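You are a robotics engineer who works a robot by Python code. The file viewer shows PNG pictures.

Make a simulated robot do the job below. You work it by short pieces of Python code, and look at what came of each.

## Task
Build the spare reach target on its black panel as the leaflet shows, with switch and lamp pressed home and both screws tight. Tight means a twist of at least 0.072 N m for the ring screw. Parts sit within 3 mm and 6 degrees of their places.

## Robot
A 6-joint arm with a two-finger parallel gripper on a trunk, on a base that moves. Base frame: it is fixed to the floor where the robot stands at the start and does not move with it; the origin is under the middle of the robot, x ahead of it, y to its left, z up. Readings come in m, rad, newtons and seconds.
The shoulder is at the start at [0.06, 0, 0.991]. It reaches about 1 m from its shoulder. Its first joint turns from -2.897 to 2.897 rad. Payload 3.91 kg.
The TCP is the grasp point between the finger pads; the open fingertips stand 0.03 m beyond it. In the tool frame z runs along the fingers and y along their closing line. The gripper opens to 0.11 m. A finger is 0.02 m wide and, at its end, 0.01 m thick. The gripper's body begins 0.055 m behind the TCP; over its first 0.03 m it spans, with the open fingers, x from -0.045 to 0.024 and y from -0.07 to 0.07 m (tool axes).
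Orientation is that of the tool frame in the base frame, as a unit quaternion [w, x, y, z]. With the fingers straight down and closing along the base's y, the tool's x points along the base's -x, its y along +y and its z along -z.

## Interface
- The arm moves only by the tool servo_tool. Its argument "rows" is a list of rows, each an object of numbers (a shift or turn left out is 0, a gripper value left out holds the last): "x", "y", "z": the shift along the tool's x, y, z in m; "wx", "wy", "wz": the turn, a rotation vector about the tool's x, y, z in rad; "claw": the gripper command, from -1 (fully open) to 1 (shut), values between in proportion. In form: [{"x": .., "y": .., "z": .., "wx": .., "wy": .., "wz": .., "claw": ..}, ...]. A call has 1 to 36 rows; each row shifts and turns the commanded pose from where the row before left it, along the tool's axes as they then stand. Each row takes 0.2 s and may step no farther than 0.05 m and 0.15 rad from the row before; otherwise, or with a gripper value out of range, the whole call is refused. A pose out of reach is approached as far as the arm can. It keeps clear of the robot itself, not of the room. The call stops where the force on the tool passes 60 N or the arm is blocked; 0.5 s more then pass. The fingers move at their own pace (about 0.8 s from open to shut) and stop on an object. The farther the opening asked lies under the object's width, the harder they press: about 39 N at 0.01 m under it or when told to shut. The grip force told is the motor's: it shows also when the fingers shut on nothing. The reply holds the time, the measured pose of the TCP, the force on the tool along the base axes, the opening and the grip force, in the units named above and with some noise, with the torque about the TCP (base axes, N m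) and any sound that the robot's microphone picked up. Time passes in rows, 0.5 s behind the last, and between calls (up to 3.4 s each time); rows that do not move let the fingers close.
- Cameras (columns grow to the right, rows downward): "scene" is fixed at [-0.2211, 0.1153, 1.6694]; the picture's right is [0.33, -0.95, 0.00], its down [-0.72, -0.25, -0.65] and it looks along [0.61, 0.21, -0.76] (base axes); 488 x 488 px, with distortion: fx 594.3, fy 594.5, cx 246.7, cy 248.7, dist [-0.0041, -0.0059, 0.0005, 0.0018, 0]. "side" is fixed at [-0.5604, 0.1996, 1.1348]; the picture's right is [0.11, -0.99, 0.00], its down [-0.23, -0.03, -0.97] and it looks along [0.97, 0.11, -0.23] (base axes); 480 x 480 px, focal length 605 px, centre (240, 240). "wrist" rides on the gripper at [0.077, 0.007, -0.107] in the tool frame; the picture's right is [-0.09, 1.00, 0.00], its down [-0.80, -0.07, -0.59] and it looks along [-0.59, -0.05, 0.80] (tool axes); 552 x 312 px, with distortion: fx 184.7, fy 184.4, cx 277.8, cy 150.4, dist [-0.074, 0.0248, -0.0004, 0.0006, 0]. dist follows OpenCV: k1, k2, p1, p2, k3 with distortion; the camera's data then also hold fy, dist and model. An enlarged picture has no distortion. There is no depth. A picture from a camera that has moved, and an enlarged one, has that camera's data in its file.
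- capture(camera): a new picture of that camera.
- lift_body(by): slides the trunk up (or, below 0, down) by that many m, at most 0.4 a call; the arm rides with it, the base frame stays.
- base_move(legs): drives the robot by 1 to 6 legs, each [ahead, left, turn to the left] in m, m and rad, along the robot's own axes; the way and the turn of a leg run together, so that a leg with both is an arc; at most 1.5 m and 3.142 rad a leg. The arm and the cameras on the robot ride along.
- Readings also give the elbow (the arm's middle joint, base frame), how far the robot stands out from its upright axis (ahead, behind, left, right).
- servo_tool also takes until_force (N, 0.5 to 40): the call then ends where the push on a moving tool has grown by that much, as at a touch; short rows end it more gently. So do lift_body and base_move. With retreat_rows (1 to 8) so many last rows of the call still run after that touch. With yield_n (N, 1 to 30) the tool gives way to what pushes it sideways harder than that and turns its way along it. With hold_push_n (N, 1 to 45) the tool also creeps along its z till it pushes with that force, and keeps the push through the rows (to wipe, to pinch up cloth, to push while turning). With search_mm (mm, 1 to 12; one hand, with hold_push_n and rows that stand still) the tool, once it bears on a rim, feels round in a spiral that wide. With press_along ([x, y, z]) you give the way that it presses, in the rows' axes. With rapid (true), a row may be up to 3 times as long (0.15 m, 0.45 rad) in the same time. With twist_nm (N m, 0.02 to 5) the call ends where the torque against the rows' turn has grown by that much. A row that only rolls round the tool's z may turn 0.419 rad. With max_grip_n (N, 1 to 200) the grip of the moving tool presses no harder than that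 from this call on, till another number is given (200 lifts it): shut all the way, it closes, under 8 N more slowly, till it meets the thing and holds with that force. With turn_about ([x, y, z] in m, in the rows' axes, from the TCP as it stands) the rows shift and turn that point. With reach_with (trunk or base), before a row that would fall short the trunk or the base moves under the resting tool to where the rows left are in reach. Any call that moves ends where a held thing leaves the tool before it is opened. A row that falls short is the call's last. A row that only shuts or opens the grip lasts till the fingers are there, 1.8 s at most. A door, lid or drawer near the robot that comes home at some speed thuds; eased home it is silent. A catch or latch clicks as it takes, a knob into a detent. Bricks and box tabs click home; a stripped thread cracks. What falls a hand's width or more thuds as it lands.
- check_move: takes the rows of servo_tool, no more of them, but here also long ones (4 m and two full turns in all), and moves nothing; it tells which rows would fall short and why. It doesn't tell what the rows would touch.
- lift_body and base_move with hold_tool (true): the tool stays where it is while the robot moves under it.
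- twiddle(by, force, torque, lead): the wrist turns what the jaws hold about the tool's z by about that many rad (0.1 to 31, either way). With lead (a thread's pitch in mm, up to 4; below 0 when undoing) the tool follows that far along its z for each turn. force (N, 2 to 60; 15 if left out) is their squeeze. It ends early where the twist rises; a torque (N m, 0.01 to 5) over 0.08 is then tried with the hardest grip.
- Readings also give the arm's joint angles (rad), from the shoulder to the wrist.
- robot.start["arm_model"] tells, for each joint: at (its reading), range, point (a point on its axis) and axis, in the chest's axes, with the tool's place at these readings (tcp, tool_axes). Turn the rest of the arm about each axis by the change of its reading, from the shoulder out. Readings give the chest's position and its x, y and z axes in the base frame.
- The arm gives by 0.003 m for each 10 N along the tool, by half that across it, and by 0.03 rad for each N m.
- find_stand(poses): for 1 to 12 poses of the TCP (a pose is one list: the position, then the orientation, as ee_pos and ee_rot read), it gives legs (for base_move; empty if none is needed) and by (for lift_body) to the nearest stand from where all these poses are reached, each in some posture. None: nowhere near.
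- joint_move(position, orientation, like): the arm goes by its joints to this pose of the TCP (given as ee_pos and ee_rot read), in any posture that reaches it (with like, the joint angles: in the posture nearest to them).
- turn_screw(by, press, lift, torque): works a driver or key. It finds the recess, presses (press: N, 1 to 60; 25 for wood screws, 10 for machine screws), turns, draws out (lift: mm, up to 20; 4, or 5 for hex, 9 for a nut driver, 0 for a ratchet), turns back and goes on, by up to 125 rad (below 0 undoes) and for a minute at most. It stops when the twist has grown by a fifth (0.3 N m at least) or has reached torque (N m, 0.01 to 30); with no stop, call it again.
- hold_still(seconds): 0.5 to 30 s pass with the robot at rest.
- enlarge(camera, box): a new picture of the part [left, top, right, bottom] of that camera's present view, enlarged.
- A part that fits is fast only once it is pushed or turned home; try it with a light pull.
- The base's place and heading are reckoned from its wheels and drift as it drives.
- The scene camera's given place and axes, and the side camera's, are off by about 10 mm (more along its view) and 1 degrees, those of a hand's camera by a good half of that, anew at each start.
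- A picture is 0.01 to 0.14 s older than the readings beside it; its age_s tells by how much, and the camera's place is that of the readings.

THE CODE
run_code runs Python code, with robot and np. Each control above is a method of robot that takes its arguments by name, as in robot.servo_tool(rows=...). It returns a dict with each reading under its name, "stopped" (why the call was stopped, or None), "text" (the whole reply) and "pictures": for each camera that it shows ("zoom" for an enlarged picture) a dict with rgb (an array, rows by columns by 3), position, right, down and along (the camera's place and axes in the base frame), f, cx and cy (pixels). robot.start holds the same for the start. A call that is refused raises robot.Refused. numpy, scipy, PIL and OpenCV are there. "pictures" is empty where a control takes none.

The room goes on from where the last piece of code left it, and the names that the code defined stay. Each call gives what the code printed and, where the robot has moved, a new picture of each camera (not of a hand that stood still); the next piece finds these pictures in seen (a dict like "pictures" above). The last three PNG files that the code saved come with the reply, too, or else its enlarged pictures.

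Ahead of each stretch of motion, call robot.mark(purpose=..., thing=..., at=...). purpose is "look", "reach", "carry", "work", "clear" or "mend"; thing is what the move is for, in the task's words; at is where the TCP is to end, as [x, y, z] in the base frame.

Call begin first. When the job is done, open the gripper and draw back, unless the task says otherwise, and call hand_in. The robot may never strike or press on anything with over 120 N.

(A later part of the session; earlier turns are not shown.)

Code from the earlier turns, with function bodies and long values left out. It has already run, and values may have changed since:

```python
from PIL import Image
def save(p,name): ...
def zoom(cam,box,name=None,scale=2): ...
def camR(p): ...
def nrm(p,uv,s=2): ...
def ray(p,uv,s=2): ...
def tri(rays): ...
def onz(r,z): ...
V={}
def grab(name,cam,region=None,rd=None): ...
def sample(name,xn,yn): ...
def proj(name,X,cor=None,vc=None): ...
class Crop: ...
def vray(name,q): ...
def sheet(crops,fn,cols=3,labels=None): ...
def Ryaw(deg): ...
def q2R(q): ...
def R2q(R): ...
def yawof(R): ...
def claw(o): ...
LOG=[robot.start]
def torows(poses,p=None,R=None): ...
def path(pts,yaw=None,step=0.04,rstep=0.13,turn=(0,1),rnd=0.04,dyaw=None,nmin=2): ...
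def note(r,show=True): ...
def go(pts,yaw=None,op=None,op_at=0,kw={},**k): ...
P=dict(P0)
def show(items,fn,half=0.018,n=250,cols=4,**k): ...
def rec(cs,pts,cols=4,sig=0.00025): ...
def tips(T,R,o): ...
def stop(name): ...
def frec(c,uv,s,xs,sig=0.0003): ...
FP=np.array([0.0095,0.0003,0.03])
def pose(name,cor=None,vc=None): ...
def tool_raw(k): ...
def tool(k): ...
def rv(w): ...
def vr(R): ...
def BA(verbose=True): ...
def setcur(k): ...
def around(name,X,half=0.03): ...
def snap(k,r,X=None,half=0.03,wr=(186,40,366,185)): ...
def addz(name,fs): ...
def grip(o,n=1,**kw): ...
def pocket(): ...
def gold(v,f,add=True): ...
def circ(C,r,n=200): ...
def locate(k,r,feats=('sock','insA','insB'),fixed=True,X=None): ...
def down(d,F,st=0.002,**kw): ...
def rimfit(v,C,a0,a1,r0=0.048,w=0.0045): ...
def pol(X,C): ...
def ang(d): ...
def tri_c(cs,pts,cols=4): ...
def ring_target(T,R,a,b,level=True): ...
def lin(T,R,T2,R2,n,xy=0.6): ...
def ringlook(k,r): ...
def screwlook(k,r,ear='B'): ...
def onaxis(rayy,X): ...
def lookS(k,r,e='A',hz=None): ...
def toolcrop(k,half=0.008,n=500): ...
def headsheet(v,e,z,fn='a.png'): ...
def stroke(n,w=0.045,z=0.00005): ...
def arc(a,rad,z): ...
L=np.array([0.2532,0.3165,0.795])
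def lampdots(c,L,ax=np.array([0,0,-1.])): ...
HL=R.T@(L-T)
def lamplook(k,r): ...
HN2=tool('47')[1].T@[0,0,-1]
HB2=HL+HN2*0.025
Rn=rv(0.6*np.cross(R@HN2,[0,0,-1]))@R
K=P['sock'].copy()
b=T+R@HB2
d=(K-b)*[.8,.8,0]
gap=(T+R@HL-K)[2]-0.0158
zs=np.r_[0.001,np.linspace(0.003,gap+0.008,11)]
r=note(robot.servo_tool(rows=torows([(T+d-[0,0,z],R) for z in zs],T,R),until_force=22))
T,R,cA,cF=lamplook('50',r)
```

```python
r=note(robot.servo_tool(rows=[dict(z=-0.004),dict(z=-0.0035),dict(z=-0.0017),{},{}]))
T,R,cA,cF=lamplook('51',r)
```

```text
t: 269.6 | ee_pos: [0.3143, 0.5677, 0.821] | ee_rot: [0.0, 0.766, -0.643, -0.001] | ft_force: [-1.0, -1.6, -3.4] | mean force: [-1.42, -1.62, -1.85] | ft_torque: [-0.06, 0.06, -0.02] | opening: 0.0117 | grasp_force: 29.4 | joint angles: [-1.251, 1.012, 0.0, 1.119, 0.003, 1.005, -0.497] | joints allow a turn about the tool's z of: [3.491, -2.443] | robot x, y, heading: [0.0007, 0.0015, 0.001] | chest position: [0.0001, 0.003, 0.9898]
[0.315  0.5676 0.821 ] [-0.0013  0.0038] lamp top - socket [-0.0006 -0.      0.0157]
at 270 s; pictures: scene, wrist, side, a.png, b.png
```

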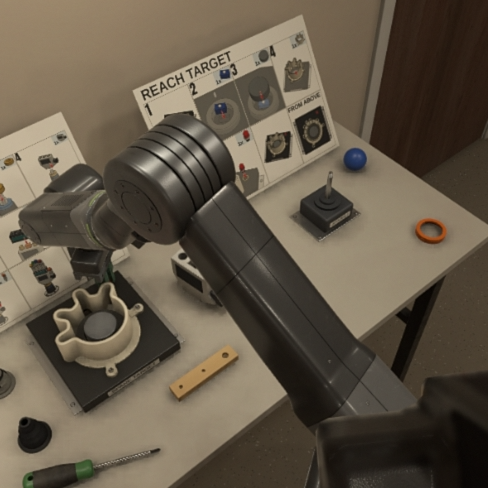

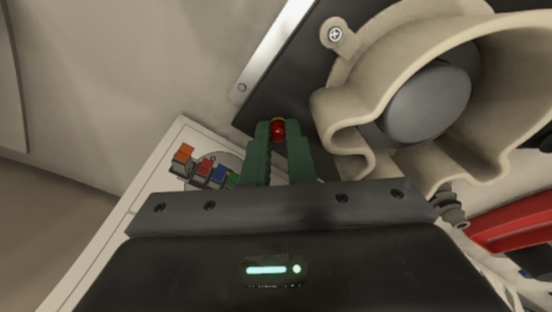

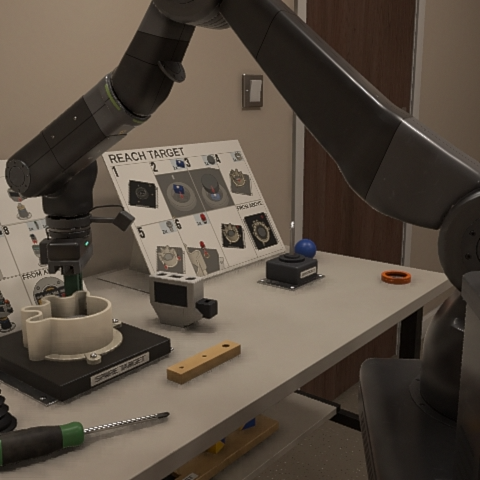

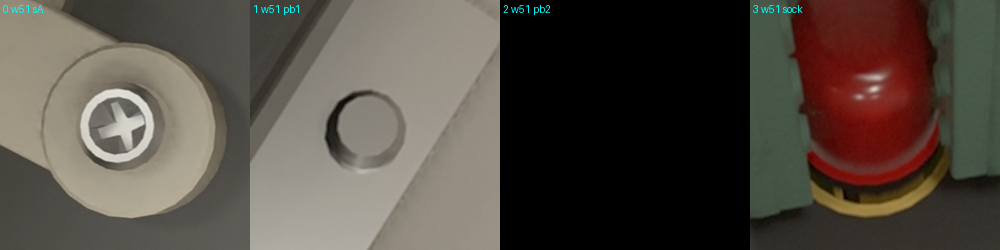

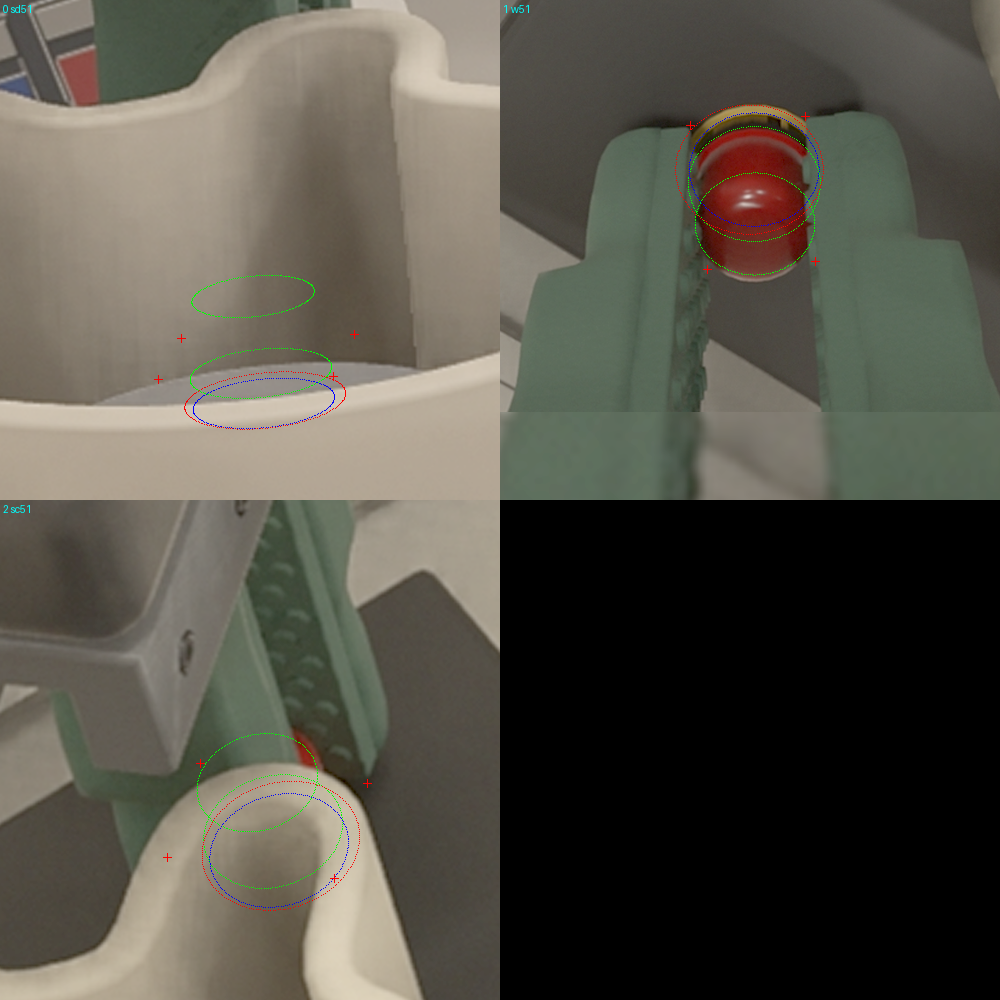

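```python
robot.mark(purpose='clear',thing='lamp',at=[0.32,0.42,0.98])
r=grip(0.023,max_grip_n=200)
setcur('51')
r=go([[T[0],T[1],0.93],[0.32,0.42,0.98]],100,op=0.11,op_at=6,rnd=0.035,step=0.04)
grab('w52','wrist',(215,70,420,185),r);grab('sc52','scene',(30,255,190,415),r);grab('sd52','side',(0,270,160,400),r)
sheet([Crop('w52',[0.235,0.53,0.795],0.115,900,True,gain=1.4,yaw=np.radians(-32.55))],'a.png')
sheet([Crop(v,[0.225,0.53,0.805],0.1,700,gain=1.4) for v in('sd52','sc52')],'b.png',2)
a=np.hstack([robot.start['pictures']['scene']['rgb'],V['sc52']['full']['rgb']]);Image.fromarray(a.astype('uint8')).save('c.png')
print([(l['t'],l['heard']) for l in LOG if 'heard' in l])
```

```text
t: 270.4 | ee_pos: [0.3165, 0.5684, 0.8224] | ee_rot: [0.0, 0.766, -0.643, -0.001] | ft_force: [0.4, 0.4, -0.8] | mean force: [-0.73, -1.26, -2.22] | ft_torque: [0.04, 0.03, -0.02] | opening: 0.0232 | grasp_force: 0.1 | joint angles: [-1.25, 1.012, 0.0, 1.114, 0.003, 1.012, -0.497] | joints allow a turn about the tool's z of: [3.491, -2.443] | robot x, y, heading: [0.0007, 0.0015, 0.001] | chest position: [0.0001, 0.0029, 0.9901]
t: 272.9 | ee_pos: [0.323, 0.42, 0.9812] | ee_rot: [0.001, 0.766, -0.642, -0.001] | ft_force: [0.3, -0.3, -0.1] | ft_torque: [0.01, 0.0, 0.05] | opening: 0.1101 | grasp_force: 0.1 | joint angles: [-1.141, 0.555, 0.0, 1.449, 0.003, 1.136, -0.607] | joints allow a turn about the tool's z of: [3.491, -2.269] | robot x, y, heading: [0.0007, 0.0015, 0.001] | chest position: [-0.0002, 0.0008, 0.9904]
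rows 9 cmd [0.32 0.42 0.98] err mm [3.  0.  1.2] rot err [-0.0002  0.0028  0.0012]
[(16.0, 'snap'), (268.5, 'snap')]
at 273 s; pictures: scene, wrist, side, a.png, b.png, c.png
```

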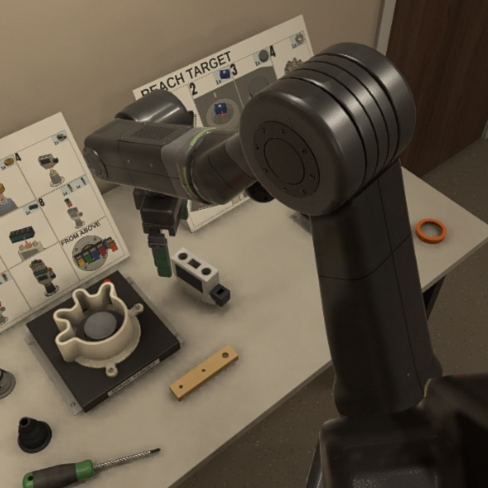

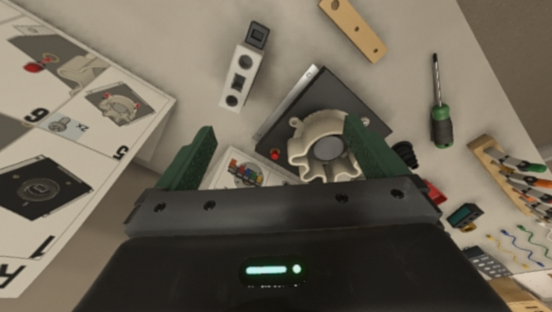

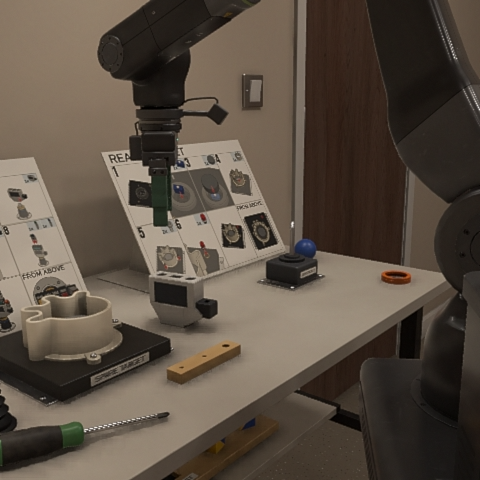

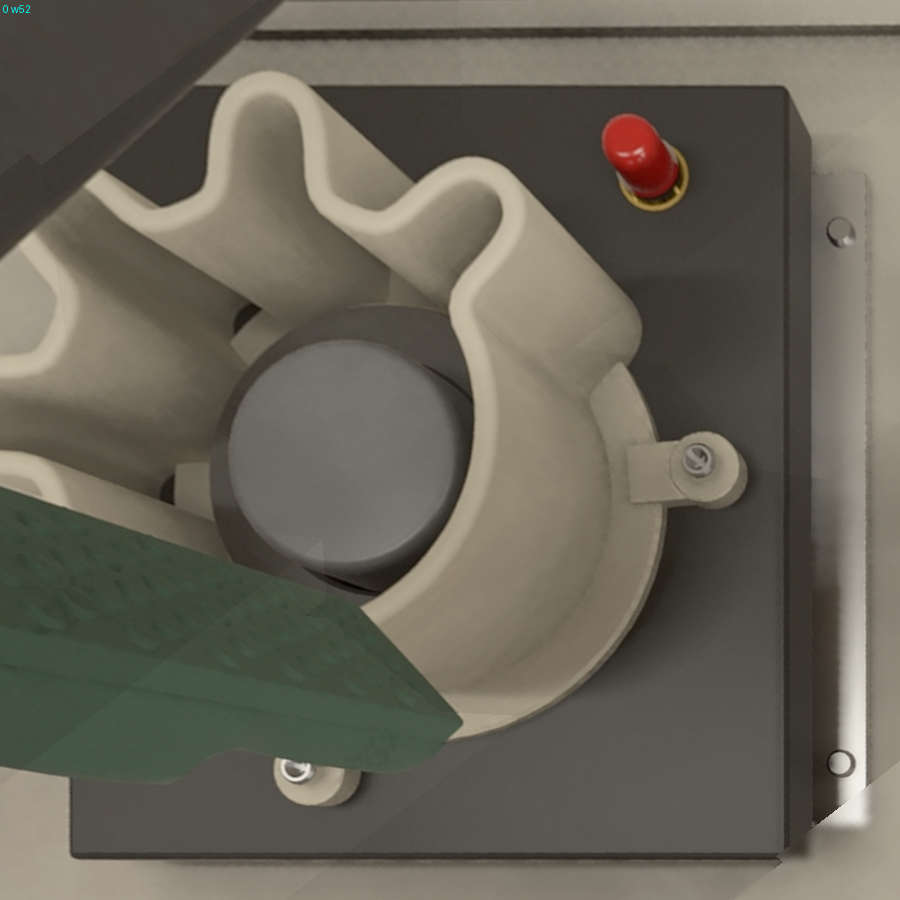

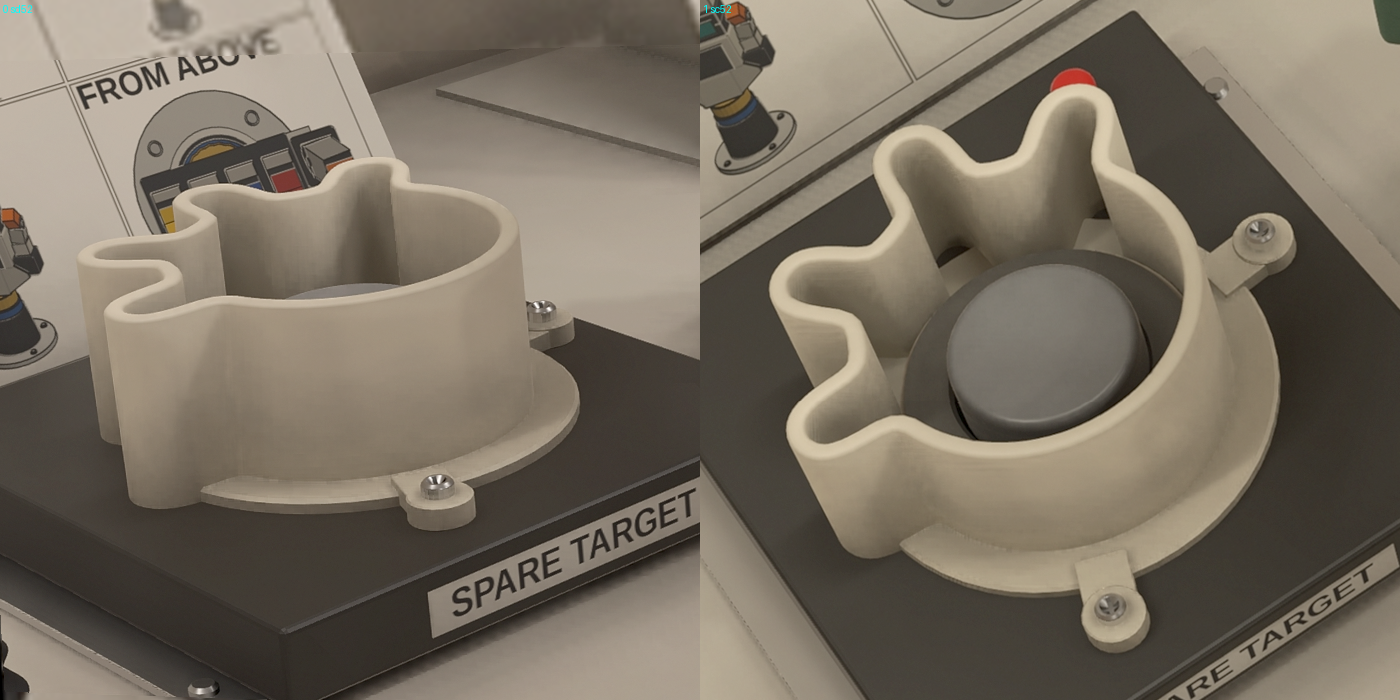

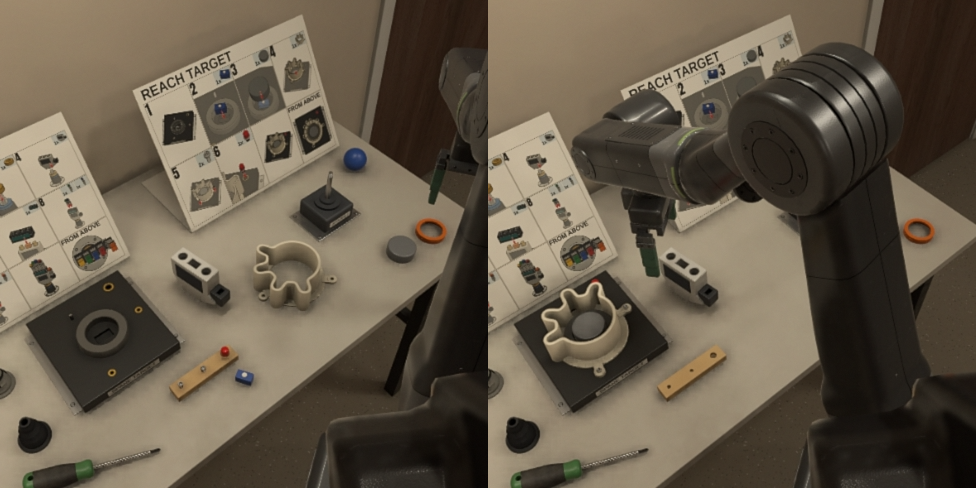

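```python
PK=np.mean([P['pk%d'%i] for i in(1,2,3,4)],0);C=np.array([PK[0],PK[1],0.8162])
cs=[Crop(v,C,0.04,400,gain=1.6).dots(circ(C-[0,0,.0007],.0272)) for v in('sc52','w52','sd52')]
cs+=[Crop('sd52',P['ins'+e]+[0,0,.009],0.011,400,gain=1.6).dots(circ(P['ins'+e]+[0,0,.0107],.0036)).dots(circ(P['ins'+e]+[0,0,.0069],.0087),(255,0,0)) for e in 'AB']
cs+=[lampdots(Crop('w52',K+[0,0,.008],0.016,400,gain=1.5),K+[0,0,.0158]).dots(circ(K,.0091),(255,0,0))]
sheet(cs,'a.png',3)
q=rimfit('sc52',[PK[0],PK[1],0.8398],-190,-20);print(PK)
```

```text
sc52 [0.2191 0.5276 0.8398] r 0.0482 w 0.005 res 0.4
[0.2192 0.5278 0.7855]
at 273 s; pictures: a.png
```

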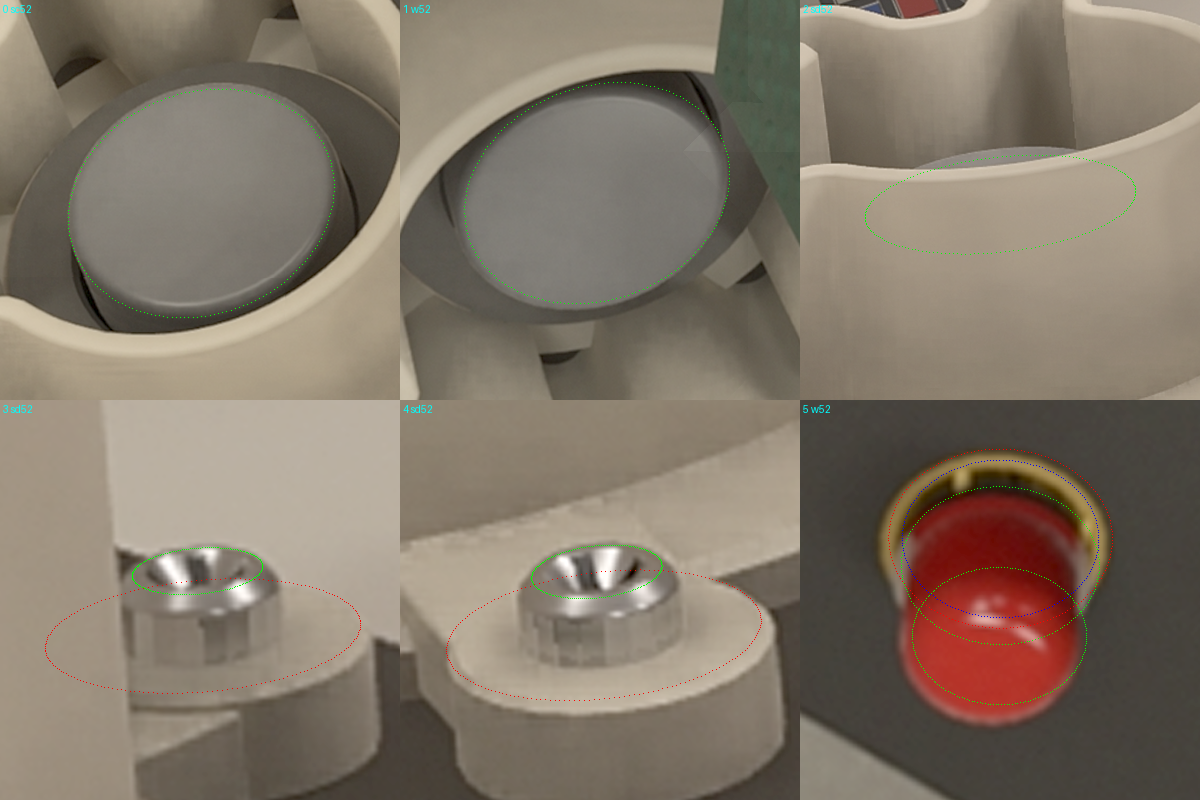

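Request:
hand_in()

```text
Handed in.
```

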